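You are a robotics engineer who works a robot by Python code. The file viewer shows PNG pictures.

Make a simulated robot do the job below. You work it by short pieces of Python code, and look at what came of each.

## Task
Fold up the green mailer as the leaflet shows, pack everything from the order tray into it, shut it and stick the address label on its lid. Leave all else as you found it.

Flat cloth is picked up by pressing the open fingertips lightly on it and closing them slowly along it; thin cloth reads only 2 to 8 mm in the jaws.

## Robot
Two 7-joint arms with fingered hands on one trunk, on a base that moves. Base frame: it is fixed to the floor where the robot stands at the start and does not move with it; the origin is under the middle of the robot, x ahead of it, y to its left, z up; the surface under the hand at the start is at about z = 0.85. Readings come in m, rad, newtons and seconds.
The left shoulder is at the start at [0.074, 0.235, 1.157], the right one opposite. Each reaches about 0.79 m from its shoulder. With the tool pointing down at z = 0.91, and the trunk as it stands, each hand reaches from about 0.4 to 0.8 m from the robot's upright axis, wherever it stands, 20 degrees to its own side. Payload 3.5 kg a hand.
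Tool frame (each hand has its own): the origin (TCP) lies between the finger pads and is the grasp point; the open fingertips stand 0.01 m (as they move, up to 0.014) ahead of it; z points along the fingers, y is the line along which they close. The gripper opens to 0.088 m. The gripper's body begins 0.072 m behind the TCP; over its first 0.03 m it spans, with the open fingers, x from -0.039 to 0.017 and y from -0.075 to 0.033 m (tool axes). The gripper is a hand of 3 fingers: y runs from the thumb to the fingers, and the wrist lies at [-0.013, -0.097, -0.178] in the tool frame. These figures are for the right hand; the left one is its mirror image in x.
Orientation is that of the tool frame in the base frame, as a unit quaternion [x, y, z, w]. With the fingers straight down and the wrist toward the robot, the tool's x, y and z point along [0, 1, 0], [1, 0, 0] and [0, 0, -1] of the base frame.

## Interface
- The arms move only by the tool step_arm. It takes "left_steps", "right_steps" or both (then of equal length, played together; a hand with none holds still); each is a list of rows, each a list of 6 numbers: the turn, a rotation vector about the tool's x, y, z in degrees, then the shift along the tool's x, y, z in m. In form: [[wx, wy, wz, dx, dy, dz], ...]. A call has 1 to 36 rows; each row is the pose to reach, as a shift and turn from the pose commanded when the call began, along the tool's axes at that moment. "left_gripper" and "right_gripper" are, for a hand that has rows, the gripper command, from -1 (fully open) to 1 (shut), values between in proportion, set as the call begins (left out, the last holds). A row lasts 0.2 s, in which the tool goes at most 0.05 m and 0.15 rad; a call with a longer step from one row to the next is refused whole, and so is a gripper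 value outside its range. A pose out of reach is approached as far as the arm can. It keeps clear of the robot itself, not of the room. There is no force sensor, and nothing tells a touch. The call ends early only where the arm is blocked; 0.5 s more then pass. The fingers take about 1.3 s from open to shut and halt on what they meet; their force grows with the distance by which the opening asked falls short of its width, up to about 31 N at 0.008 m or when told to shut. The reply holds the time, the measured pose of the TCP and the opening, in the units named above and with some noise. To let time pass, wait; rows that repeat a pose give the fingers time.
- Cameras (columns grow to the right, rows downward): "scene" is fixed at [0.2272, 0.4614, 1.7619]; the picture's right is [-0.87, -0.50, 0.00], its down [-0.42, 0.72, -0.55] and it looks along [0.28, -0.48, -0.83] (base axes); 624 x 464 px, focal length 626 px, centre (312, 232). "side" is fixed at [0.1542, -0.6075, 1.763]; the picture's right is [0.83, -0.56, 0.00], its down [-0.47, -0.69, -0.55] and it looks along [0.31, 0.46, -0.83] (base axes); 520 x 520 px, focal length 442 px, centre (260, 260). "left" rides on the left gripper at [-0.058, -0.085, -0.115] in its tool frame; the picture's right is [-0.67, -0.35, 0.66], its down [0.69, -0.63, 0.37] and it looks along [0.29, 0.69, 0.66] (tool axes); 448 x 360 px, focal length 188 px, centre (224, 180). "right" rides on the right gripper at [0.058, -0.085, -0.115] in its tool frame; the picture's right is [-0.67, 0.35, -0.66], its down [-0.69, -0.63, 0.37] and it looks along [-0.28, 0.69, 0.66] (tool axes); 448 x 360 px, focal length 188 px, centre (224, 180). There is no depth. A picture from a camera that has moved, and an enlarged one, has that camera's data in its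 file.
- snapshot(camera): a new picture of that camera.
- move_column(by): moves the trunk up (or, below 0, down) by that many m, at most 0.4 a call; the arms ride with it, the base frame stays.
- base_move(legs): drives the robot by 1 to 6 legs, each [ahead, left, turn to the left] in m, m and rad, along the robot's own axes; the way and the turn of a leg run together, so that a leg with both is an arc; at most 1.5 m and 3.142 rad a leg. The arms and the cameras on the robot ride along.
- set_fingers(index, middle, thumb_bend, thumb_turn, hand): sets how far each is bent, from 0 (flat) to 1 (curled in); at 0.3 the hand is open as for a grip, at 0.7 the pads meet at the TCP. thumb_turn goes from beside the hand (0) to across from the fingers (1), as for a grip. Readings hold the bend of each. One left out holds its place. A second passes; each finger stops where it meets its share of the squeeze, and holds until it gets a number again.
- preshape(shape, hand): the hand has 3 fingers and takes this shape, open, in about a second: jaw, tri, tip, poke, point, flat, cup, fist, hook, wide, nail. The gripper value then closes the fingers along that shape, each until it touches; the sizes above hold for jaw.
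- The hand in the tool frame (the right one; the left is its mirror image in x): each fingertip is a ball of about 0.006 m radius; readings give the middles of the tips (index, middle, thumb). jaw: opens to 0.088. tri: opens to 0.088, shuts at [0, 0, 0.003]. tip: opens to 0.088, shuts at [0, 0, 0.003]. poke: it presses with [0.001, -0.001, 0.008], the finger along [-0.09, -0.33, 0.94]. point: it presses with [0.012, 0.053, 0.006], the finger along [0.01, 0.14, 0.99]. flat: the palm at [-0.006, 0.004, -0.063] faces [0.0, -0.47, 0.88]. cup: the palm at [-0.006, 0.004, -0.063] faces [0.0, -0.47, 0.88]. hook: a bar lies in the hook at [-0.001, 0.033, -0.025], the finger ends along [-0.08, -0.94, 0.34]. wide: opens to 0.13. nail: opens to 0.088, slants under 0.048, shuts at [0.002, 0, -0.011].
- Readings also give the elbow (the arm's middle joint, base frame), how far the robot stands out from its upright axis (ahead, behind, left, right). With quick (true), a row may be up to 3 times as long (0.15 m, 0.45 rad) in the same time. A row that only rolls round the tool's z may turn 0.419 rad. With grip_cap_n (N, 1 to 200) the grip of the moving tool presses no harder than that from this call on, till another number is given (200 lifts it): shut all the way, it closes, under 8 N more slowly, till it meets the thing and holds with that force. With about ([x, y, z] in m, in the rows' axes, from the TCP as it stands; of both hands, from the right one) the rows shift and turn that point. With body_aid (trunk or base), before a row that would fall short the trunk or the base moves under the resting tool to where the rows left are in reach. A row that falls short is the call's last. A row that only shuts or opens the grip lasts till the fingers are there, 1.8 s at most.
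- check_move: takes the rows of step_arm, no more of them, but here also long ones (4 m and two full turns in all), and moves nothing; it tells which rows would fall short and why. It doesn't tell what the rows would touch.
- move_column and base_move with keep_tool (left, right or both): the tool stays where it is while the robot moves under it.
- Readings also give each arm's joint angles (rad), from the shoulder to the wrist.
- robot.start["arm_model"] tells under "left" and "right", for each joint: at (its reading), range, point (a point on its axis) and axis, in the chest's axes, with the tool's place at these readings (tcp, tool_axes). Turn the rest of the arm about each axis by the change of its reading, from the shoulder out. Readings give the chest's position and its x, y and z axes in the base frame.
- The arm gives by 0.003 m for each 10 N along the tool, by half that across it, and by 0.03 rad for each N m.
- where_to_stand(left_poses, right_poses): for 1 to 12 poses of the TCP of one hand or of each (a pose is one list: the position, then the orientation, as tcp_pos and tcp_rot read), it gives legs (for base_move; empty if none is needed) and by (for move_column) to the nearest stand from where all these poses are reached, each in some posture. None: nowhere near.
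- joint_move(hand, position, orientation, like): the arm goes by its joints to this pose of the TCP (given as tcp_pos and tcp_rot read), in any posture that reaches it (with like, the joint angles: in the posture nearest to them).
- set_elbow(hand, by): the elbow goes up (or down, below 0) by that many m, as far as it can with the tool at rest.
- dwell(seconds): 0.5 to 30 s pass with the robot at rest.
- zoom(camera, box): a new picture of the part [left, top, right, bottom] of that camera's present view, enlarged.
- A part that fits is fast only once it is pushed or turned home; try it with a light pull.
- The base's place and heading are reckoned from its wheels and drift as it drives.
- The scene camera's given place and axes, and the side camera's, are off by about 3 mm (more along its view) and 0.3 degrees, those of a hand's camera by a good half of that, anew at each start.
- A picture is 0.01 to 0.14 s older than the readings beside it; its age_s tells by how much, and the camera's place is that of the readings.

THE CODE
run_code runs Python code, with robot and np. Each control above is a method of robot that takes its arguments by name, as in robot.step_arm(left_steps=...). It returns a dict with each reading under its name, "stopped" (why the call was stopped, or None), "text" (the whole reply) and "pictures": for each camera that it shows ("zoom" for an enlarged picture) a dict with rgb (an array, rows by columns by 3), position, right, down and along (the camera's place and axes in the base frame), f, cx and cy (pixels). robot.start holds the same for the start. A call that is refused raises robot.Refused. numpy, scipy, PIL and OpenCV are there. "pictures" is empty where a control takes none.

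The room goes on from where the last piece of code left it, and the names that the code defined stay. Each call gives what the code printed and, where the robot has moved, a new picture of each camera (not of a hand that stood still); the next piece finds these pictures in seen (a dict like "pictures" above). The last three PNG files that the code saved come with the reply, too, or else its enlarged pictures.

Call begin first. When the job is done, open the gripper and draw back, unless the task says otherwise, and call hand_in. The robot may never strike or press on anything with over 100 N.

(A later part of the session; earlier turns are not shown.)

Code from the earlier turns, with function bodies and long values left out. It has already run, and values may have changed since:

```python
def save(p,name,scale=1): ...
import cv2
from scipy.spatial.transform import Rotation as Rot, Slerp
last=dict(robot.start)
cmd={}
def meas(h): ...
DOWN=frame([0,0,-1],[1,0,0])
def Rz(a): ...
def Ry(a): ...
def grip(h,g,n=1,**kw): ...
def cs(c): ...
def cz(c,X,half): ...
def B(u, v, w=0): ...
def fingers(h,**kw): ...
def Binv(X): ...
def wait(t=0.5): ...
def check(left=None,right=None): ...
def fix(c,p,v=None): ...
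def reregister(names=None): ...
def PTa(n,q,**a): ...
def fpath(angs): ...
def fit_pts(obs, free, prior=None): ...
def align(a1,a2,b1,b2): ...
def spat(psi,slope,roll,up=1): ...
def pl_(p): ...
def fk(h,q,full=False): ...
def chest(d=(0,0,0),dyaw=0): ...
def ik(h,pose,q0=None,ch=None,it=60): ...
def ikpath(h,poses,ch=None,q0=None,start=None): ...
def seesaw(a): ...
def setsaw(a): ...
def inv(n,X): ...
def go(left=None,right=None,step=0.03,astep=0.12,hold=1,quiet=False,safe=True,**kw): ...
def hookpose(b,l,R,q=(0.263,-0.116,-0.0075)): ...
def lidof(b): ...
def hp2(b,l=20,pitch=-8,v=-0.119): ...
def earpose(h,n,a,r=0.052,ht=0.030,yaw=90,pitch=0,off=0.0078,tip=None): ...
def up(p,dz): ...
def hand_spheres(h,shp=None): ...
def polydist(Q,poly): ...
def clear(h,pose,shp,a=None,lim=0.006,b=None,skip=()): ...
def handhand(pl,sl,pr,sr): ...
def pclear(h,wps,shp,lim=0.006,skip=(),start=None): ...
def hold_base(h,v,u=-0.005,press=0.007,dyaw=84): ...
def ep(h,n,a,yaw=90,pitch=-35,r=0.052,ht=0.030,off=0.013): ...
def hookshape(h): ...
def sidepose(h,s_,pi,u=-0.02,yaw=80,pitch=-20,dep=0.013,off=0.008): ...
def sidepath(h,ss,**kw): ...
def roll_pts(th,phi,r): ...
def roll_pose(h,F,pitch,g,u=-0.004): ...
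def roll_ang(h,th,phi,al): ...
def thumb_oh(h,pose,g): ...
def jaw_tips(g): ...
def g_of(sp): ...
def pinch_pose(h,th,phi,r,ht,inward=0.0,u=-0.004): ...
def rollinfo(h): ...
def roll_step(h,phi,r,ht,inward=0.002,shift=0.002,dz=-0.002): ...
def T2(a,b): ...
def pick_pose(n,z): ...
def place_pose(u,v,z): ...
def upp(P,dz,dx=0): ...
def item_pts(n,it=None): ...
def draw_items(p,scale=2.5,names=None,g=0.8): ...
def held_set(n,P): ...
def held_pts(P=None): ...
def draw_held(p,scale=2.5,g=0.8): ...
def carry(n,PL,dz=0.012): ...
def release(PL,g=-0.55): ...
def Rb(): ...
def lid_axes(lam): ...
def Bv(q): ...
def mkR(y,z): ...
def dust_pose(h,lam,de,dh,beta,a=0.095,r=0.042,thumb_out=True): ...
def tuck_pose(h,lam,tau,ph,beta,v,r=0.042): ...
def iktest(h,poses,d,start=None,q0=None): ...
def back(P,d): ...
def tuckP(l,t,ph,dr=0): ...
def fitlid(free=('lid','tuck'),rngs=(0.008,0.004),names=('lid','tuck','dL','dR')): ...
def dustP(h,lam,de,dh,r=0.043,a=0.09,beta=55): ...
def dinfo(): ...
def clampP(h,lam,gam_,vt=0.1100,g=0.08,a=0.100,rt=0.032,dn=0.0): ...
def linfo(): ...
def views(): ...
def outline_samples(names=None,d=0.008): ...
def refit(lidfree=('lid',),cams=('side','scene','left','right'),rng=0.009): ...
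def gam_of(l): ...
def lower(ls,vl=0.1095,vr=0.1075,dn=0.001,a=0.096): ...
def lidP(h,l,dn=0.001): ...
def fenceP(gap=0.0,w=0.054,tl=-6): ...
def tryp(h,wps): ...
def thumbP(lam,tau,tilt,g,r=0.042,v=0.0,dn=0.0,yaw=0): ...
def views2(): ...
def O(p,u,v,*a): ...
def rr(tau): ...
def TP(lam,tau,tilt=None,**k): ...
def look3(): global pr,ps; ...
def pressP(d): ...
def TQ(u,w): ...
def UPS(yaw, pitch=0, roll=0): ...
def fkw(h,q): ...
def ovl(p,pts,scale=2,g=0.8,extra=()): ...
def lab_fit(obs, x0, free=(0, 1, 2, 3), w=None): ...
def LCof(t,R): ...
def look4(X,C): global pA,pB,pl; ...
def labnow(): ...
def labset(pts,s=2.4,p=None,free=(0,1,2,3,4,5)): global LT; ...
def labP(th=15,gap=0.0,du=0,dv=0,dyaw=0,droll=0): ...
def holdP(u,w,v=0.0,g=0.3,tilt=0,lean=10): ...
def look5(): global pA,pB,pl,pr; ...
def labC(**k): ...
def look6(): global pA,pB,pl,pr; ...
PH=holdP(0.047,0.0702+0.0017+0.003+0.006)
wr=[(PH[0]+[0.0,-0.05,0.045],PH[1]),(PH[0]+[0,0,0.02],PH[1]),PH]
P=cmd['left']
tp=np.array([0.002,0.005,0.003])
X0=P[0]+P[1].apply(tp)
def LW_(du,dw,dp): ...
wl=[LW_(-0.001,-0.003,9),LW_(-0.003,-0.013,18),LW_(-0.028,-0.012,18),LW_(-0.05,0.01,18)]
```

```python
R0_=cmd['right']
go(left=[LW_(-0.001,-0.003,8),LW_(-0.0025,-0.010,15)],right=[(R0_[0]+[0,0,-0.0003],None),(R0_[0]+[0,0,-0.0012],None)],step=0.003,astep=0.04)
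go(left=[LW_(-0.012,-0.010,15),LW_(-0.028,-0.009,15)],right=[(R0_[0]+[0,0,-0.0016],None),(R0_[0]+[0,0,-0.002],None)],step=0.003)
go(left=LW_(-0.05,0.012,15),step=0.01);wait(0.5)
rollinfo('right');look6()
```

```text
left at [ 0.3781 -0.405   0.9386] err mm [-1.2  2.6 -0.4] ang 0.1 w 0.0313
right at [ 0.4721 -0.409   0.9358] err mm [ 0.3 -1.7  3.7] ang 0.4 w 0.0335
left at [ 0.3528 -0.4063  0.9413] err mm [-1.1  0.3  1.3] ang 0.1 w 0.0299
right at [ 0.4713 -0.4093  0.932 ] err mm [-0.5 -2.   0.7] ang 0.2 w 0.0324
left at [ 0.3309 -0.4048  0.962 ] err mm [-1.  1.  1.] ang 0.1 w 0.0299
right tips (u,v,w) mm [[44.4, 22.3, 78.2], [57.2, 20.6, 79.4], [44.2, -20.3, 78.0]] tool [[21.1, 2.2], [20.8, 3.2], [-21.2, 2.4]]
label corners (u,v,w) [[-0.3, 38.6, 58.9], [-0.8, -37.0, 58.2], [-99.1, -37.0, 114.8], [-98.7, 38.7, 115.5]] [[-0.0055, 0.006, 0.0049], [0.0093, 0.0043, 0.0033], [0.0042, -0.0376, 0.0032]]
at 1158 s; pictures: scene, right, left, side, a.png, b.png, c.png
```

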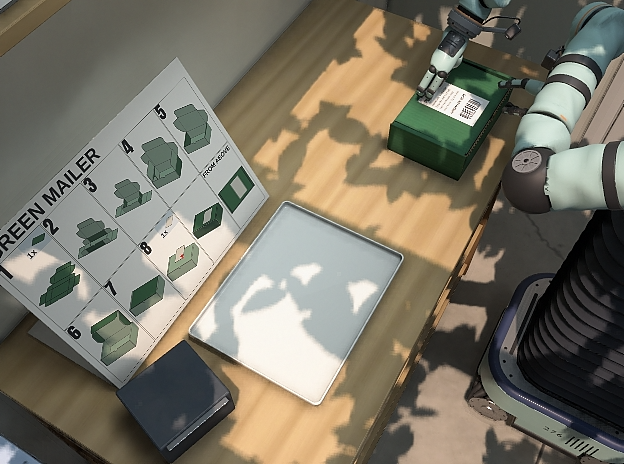

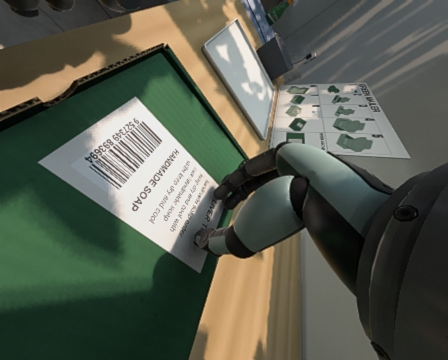

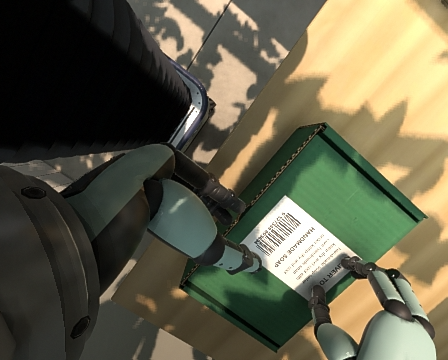

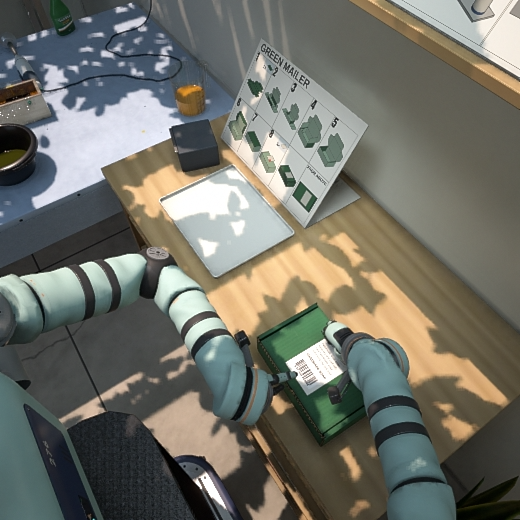

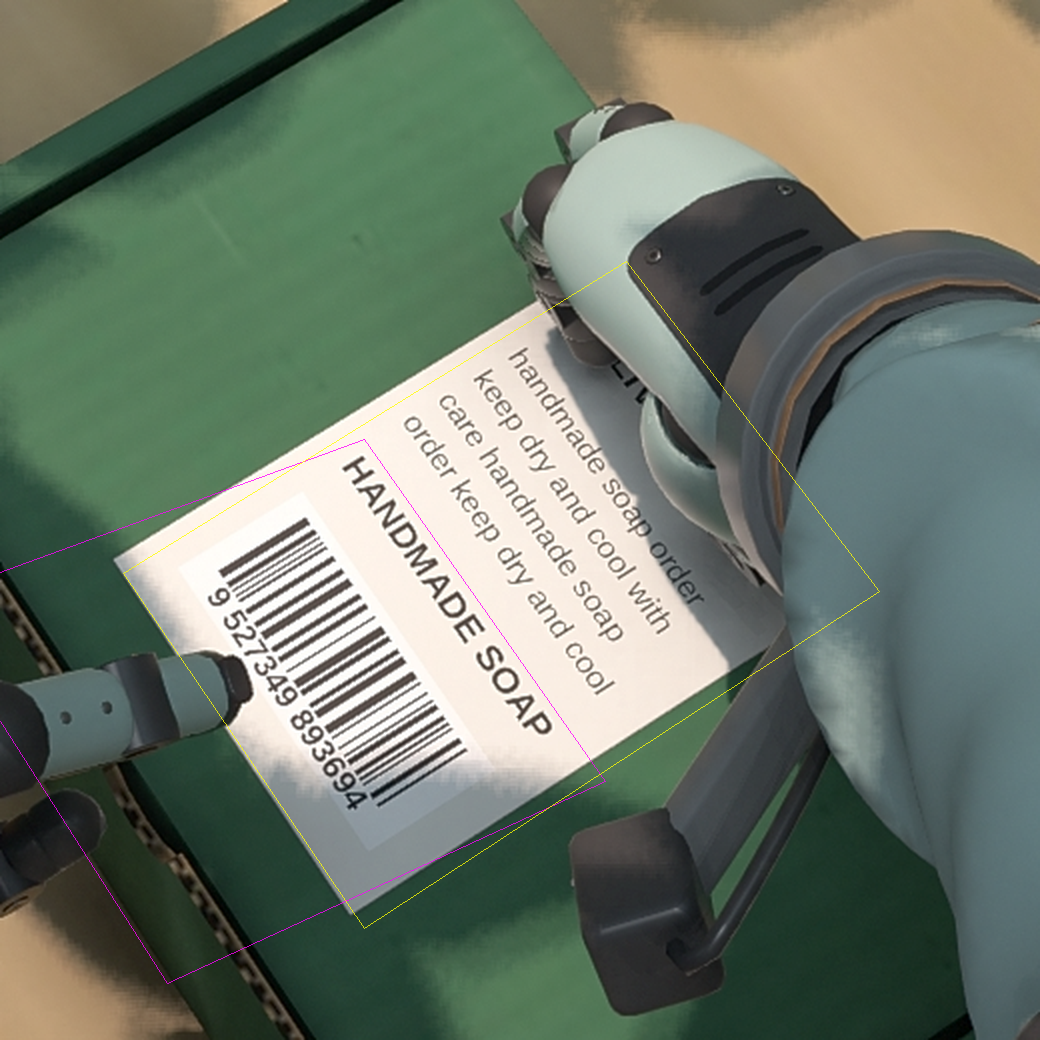

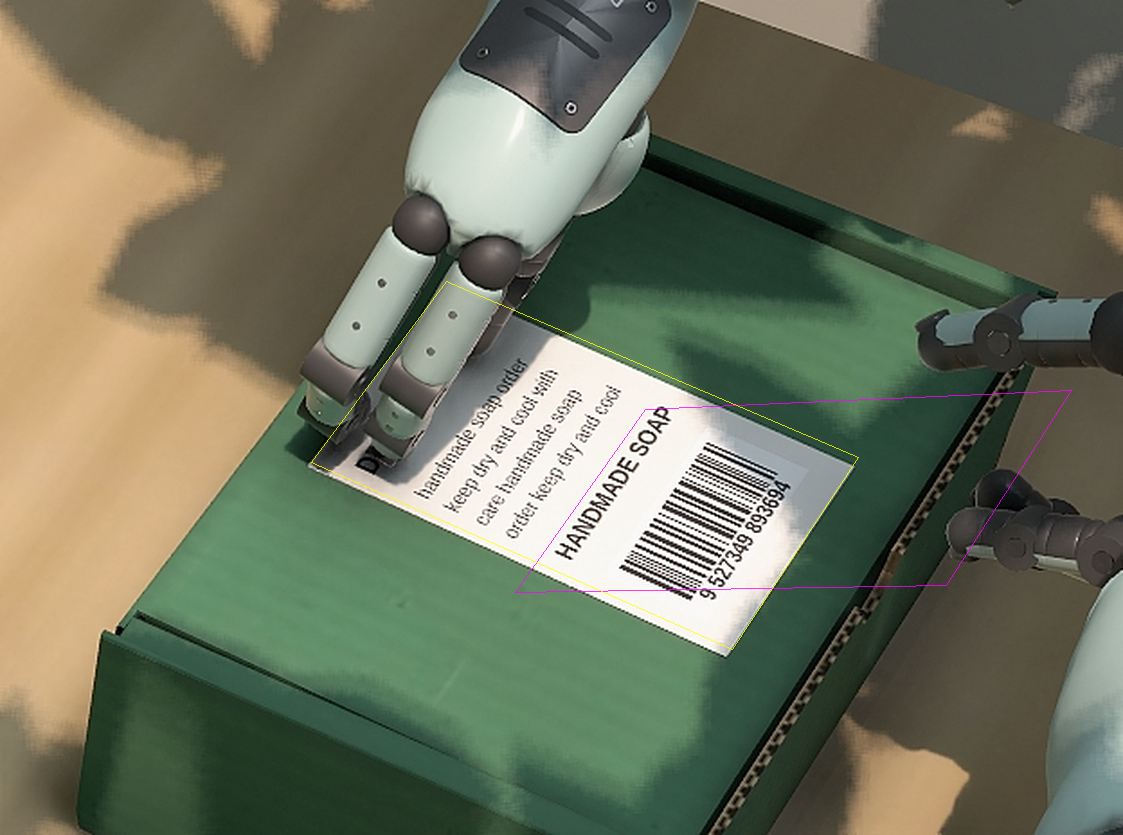

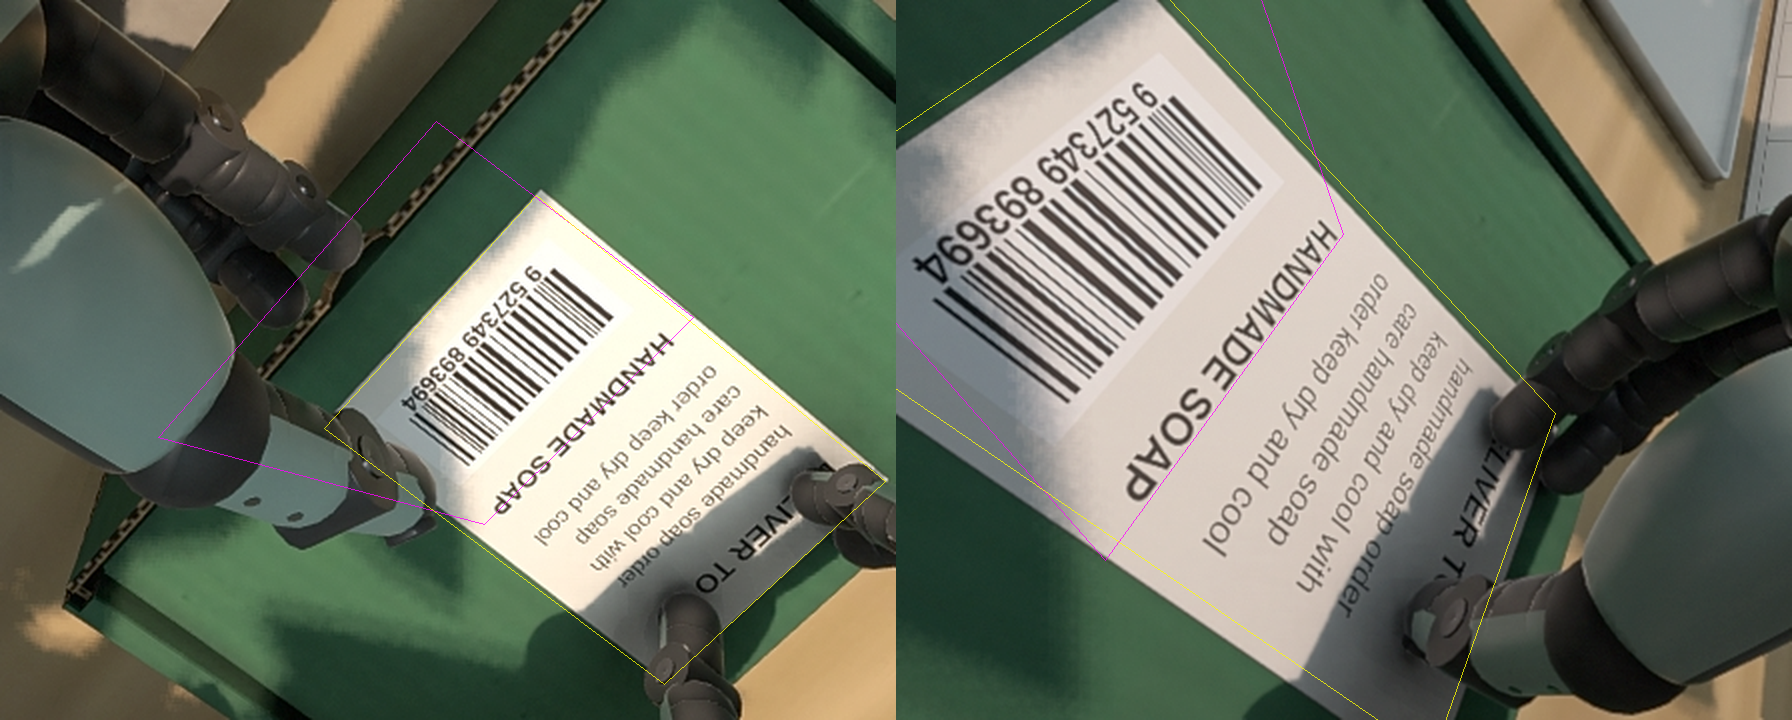

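```python
PLp=(np.array([0.33,-0.20,1.04]),UPS(-10,30))
wl=[(cmd['left'][0]+[-0.005,0.03,0.04],cmd['left'][1]),PLp]
print(tryp('left',wl));go(left=wl,step=0.025)
def wtop(u): return 0.0730+(u-0.045)*0.0227
def press_at(u,v=0.003,g=0.3,depth=0.0045,t=1.5,up=True,lean=10):
    if up: go(right=holdP(u,wtop(u)+0.006,v,g,lean=lean),step=0.012,quiet=True)
    go(right=[holdP(u,wtop(u)+0.001,v,g,lean=lean),holdP(u,wtop(u)-depth,v,g,lean=lean)],step=0.003,quiet=True,hold=1);wait(t)
    print('u',u,'err',np.round((meas('right')[0]-cmd['right'][0])*1000,1),end=' ');rollinfo('right')
    go(right=holdP(u,wtop(u)+0.007,v,g,lean=lean),step=0.005,quiet=True)
go(right=(cmd['right'][0]+[0,0,-0.003],None),step=0.002,hold=2);wait(1.5);rollinfo('right')
go(right=(cmd['right'][0]+[0,0,0.013],None),step=0.005)
for u in (0.022,0.0,-0.022,-0.045): press_at(u)
go(right=(cmd['right'][0]+[0,0,0.02],None),step=0.01)
look6()
```

```text
7 rows: every row is in reach
left 
left at [ 0.3282 -0.1977  1.0419] err mm [-1.8  2.3  1.9] ang 0.3 w 0.0299
right at [ 0.4721 -0.408   0.9315] err mm [ 0.3 -0.7  3.2] ang 0.1 w 0.0306
right tips (u,v,w) mm [[45.6, 23.8, 76.8], [58.1, 22.1, 78.7], [45.2, -18.7, 76.0]] tool [[21.0, 3.0], [20.8, 3.2], [-21.3, 3.7]]
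right at [ 0.4729 -0.4093  0.9401] err mm [ 1.1 -2.  -1.2] ang 0.3 w 0.0307
u 0.022 err [ 0.1 -2.6  3.5] right tips (u,v,w) mm [[22.5, 21.5, 77.6], [34.9, 19.9, 79.6], [21.7, -22.2, 79.2]] tool [[21.0, 3.0], [20.8, 3.2], [-22.5, 1.2]]
u 0.0 err [-0.5  0.1  1.5] right tips (u,v,w) mm [[-0.4, 23.6, 74.0], [12.2, 22.5, 77.0], [-1.5, -18.8, 74.6]] tool [[20.4, 4.0], [20.8, 3.2], [-21.8, 3.3]]
u -0.022 err [ 0.6 -0.7  3. ] right tips (u,v,w) mm [[-21.2, 22.9, 75.5], [-8.6, 21.8, 78.0], [-21.7, -19.5, 76.0]] tool [[20.4, 3.5], [20.8, 3.2], [-21.8, 3.0]]
u -0.045 err [ 0.4 -1.7  0.9] right tips (u,v,w) mm [[-44.5, 21.8, 72.8], [-31.8, 20.8, 75.3], [-44.8, -20.7, 74.2]] tool [[20.4, 3.5], [20.8, 3.2], [-21.9, 2.1]]
right at [ 0.3823 -0.4072  0.9567] err mm [ 0.4 -3.3 -2.1] ang 0.3 w 0.0308
label corners (u,v,w) [[-5.1, 231.7, 141.9], [-11.4, 156.9, 151.4], [-113.7, 171.5, 198.4], [-107.4, 246.3, 188.8]] [[-0.0055, 0.006, 0.0049], [0.0093, 0.0043, 0.0033], [0.0042, -0.0376, 0.0032]]
at 1184 s; pictures: scene, right, left, side, a.png, b.png, c.png
```

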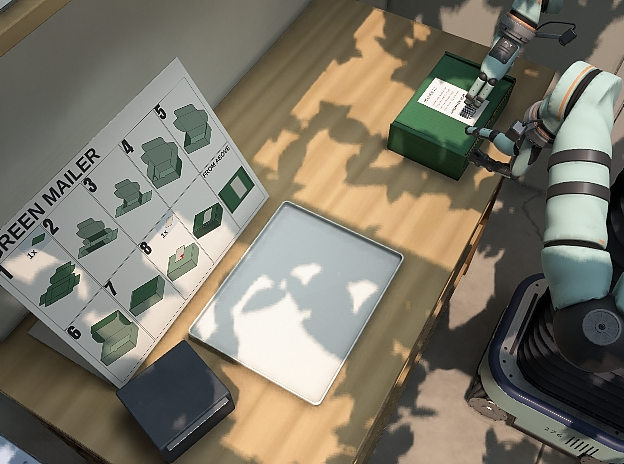

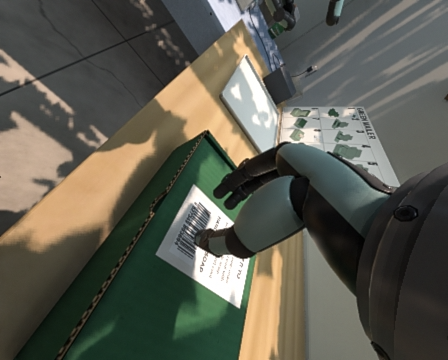

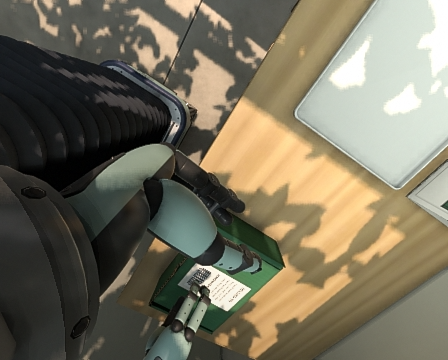

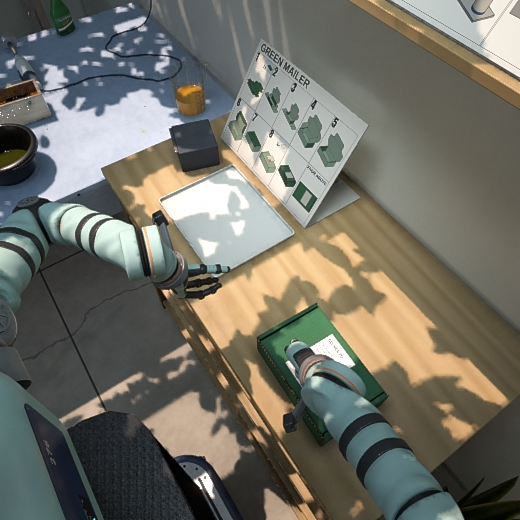

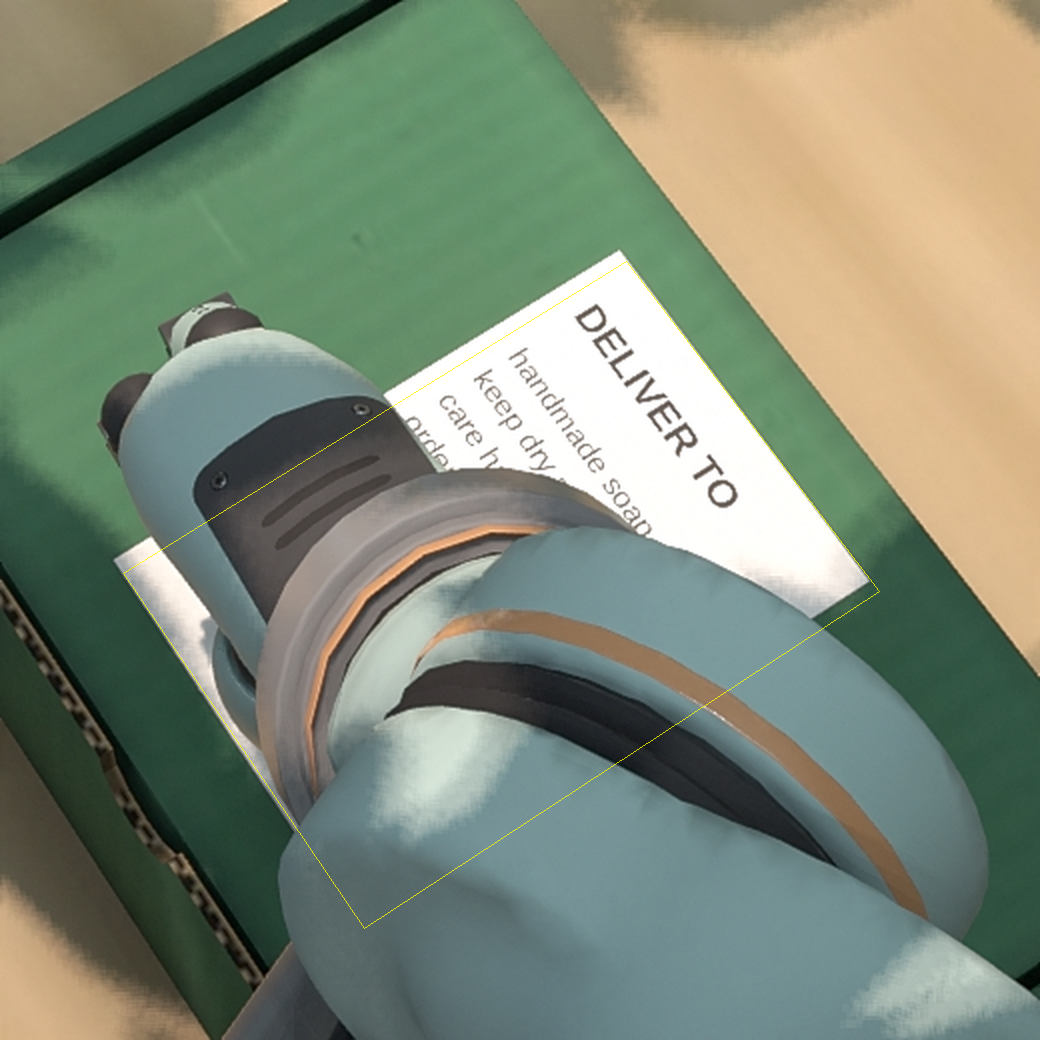

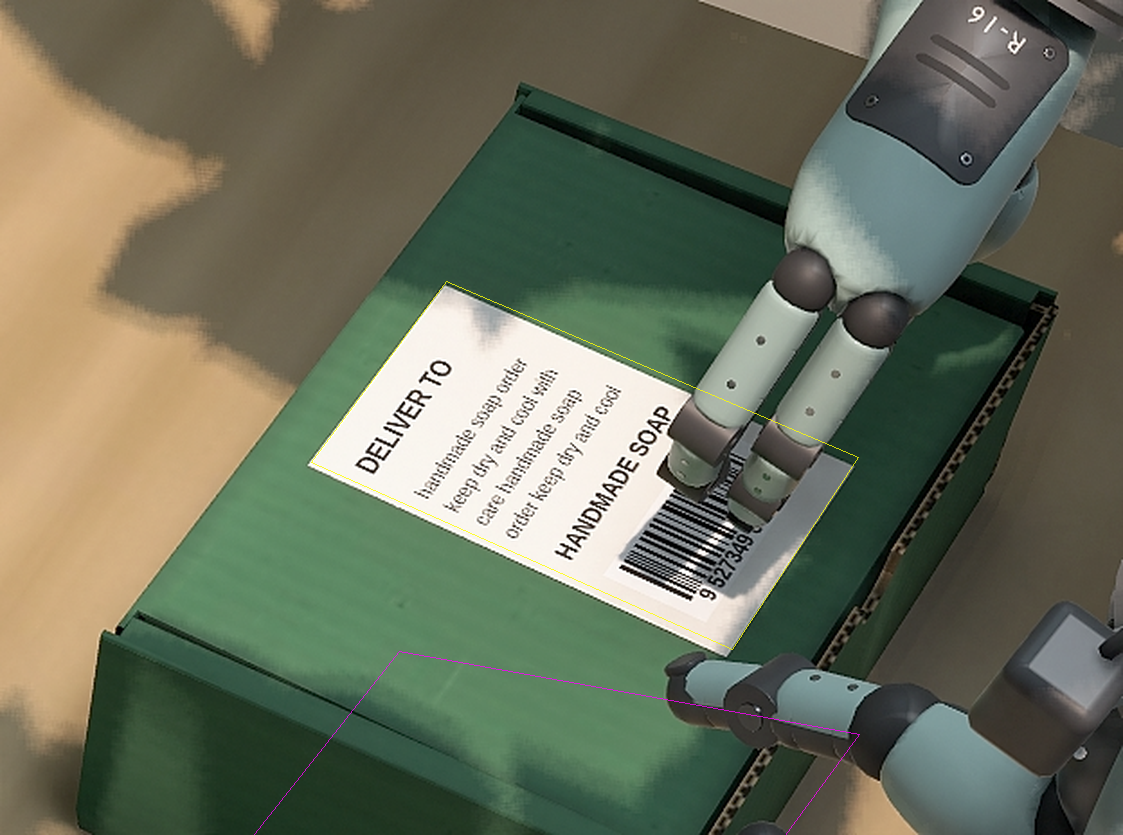

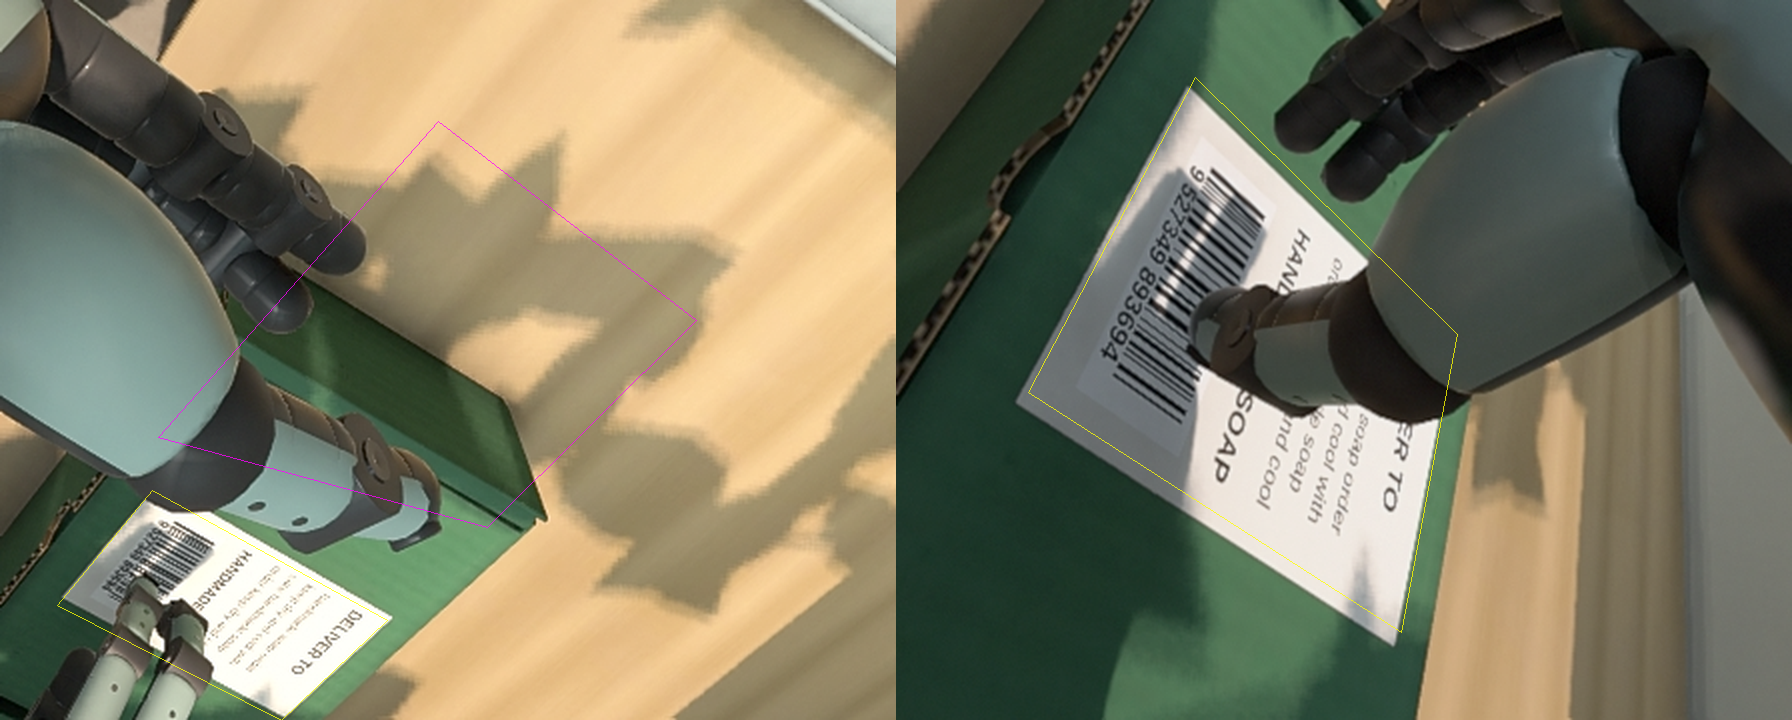

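```python
g2=g_of(0.058);grip('right',g2,3)
for u in (-0.046,0.0,0.047): press_at(u,v=0.004,g=g2,depth=0.006)
grip('right',0.75,4)
for u in (0.035,0.0,-0.035): press_at(u,v=0.004,g=0.75,depth=0.006,lean=0)
pB0=cz('scene',B(0,0,0.07),60)
# light rub
go(right=holdP(0.0,wtop(0)+0.005,0.004,0.75,lean=0),step=0.012,quiet=True)
go(right=holdP(0.0,wtop(0)-0.0018,0.004,0.75,lean=0),step=0.002,quiet=True,hold=2);rollinfo('right')
go(right=holdP(0.0,wtop(0)-0.0018,-0.003,0.75,lean=0),step=0.002,quiet=True,hold=2);rollinfo('right')
go(right=holdP(0.0,wtop(0)+0.02,-0.003,0.75,lean=0),step=0.005,quiet=True)
wr=[(B(0.0,-0.08,0.16),cmd['right'][1]),(np.array([0.40,-0.66,1.06]),Rz(60)*Ry(-20)*DOWN)]
print(tryp('right',wr));go(right=wr,right_gripper=-1);wait(1)
look6()
```

```text
right grip -0.03314285714285736 [0.49, 0.49, 0.51, 1.0] [[0.0056, 0.0296, 0.003], [-0.0091, 0.0294, 0.003], [0.0004, -0.0289, 0.0018]] 0.0446
u -0.046 err [ 0.2 -1.6  3.7] right tips (u,v,w) mm [[-45.4, 30.3, 74.7], [-31.9, 30.7, 77.0], [-45.6, -26.1, 75.2]] tool [[27.9, 2.9], [29.4, 3.0], [-28.3, 2.6]]
u 0.0 err [ 0.2 -1.8  3.4] right tips (u,v,w) mm [[0.5, 29.9, 74.8], [14.2, 30.5, 77.9], [0.2, -27.4, 75.5]] tool [[27.6, 3.7], [29.4, 3.0], [-29.5, 2.8]]
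u 0.047 err [ 1.6 -1.8  4.8] right tips (u,v,w) mm [[48.8, 31.6, 77.6], [62.7, 30.5, 80.2], [48.6, -27.9, 78.1]] tool [[29.2, 3.1], [29.4, 3.0], [-30.0, 2.8]]
right grip 0.75 [0.66, 0.65, 0.66, 1.0] [[0.005, 0.0104, 0.0024], [-0.0093, 0.0118, 0.0028], [0.0, -0.0119, 0.0025]] 0.0102
u 0.035 err [ 2.  -1.2  3.4] right tips (u,v,w) mm [[36.6, 14.7, 75.6], [51.3, 11.4, 76.7], [36.4, -9.1, 77.6]] tool [[11.5, 3.6], [11.3, 2.5], [-11.8, 1.6]]
u 0.0 err [-0.5 -1.4  3.7] right tips (u,v,w) mm [[-1.2, 14.0, 74.4], [12.8, 11.6, 75.8], [-0.8, -9.8, 76.0]] tool [[11.0, 4.3], [11.5, 2.9], [-12.2, 2.7]]
u -0.035 err [ 0.2 -2.2  2.2] right tips (u,v,w) mm [[-34.7, 14.4, 73.6], [-21.0, 11.1, 74.2], [-33.2, -11.0, 72.6]] tool [[12.4, 2.7], [11.9, 2.2], [-12.2, 3.8]]
right tips (u,v,w) mm [[0.9, 13.4, 76.1], [13.8, 9.3, 75.9], [1.3, -11.8, 77.4]] tool [[12.4, 2.7], [11.0, 3.0], [-12.2, 1.5]]
right tips (u,v,w) mm [[0.4, 2.2, 77.7], [13.0, 2.7, 76.4], [0.7, -8.5, 78.8]] tool [[6.6, 1.2], [9.7, 2.4], [-3.8, 0.1]]
8 rows: every row is in reach
right 
right at [ 0.399  -0.6617  1.0587] err mm [-1.  -1.7 -1.3] ang 0.4 w 0.0831
label corners (u,v,w) [[-3.7, 231.7, 142.6], [-9.9, 156.9, 152.0], [-112.1, 171.4, 199.1], [-105.9, 246.2, 189.7]] [[-0.0055, 0.006, 0.0049], [0.0093, 0.0043, 0.0033], [0.0042, -0.0376, 0.0032]]
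at 1227 s; pictures: scene, right, side, a.png, b.png, c.png
```

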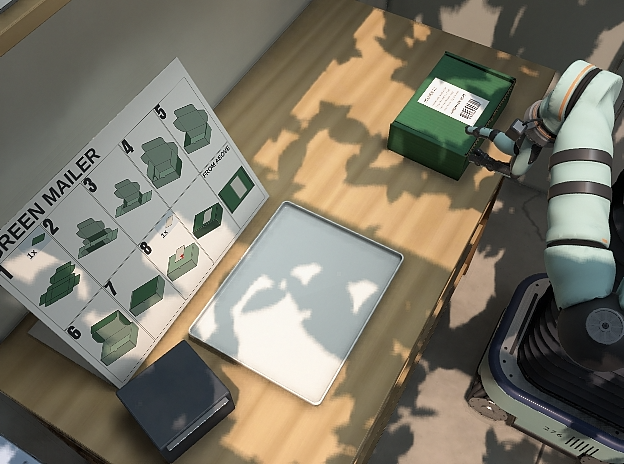

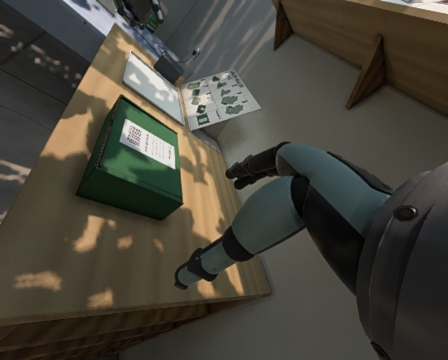

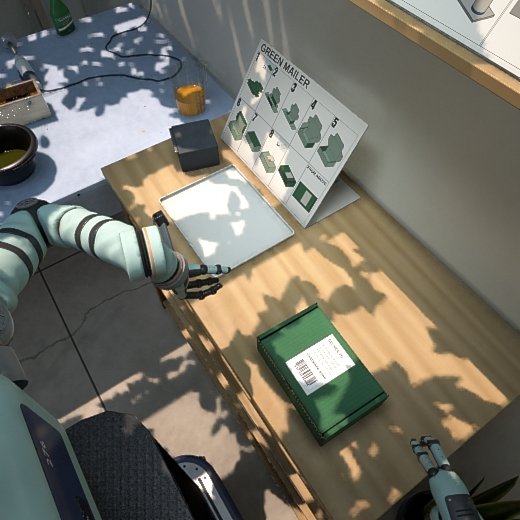

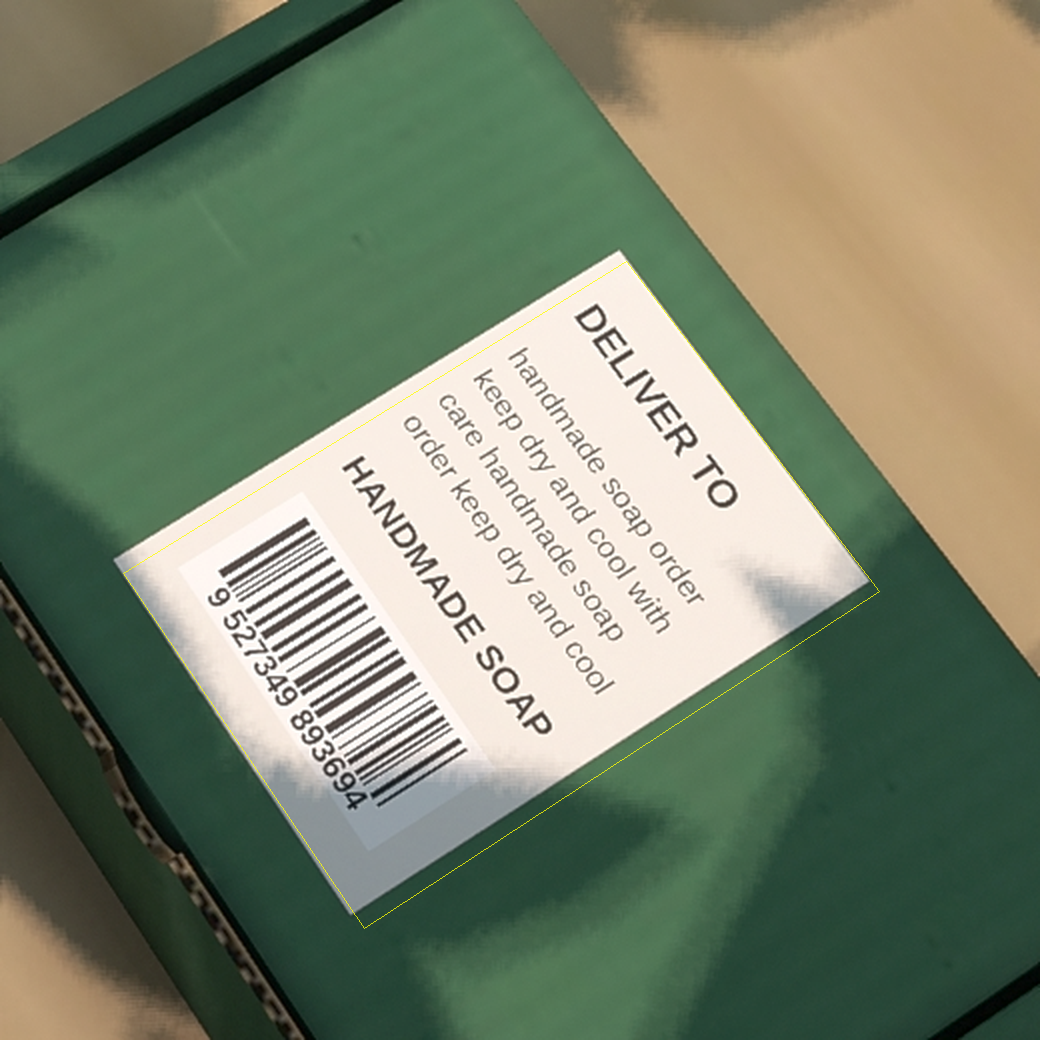

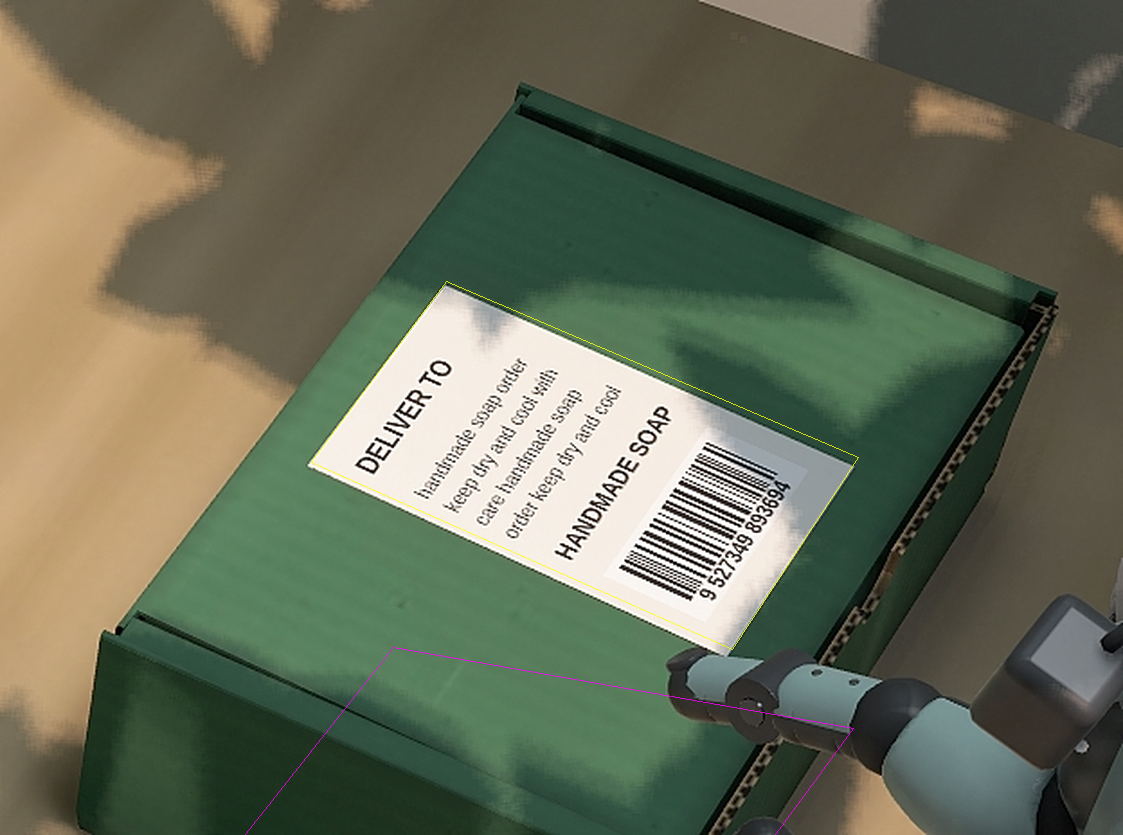

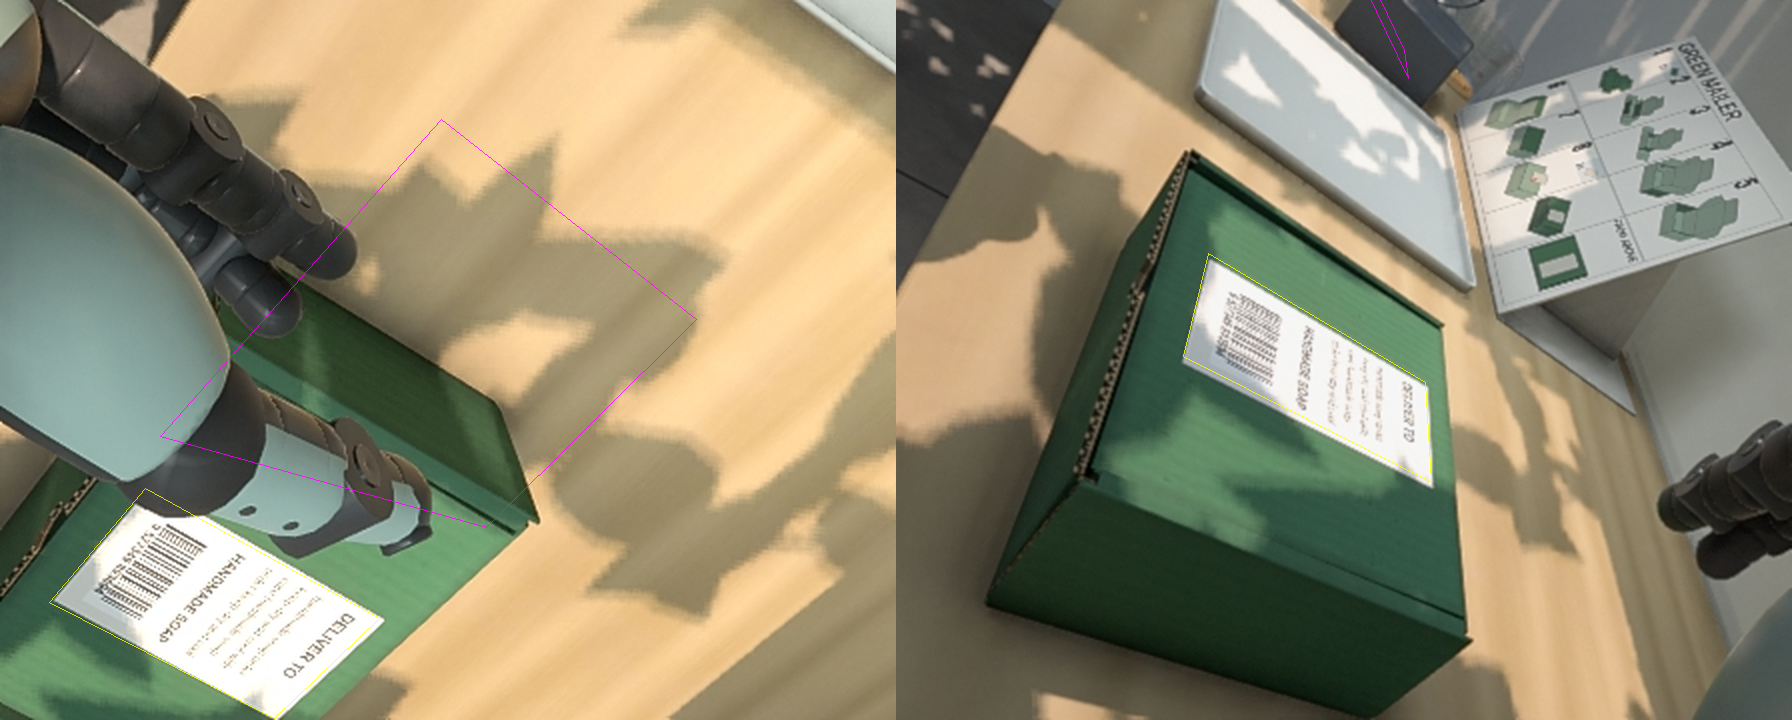

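```python
wl=[(np.array([0.33,-0.10,1.10]),UPS(-5,30))];wr=[(np.array([0.36,-0.72,1.10]),Rz(50)*Ry(-20)*DOWN)]
print(tryp('left',wl),tryp('right',wr))
go(left=wl,right=wr,left_gripper=-1,right_gripper=-1,grip_cap_n=200)
pC0=cz('side',B(0,0,0.05),85)
wait(20)
pC1=cz('side',B(0,0,0.05),85);pD1=cz('scene',B(0,0,0.05),90)
print('diff over 20 s',np.abs(cv2.GaussianBlur(pC0['rgb'],(5,5),0).astype(int)-cv2.GaussianBlur(pC1['rgb'],(5,5),0)).mean(),last['left_grip_width'],last['right_grip_width'])
S=robot.start['pictures']
save(np.hstack([S['side']['rgb'],cs('side')['rgb']]),'a.png',1.6)
save(np.hstack([S['scene']['rgb'],cs('scene')['rgb']]),'b.png',1.4)
save(np.hstack([pC1['rgb'][28:492],pD1['rgb']]),'c.png',1.6)
```

```text
3 rows: every row is in reach
left  3 rows: every row is in reach
right 
left at [ 0.3265 -0.0985  1.0997] err mm [-3.5  1.5 -0.3] ang 0.4 w 0.0802
right at [ 0.3608 -0.7213  1.0981] err mm [ 0.8 -1.3 -1.9] ang 0.3 w 0.0831
diff over 20 s 0.348021449704142 0.0802 0.0831
at 1255 s; pictures: scene, right, left, side, a.png, b.png, c.png
```

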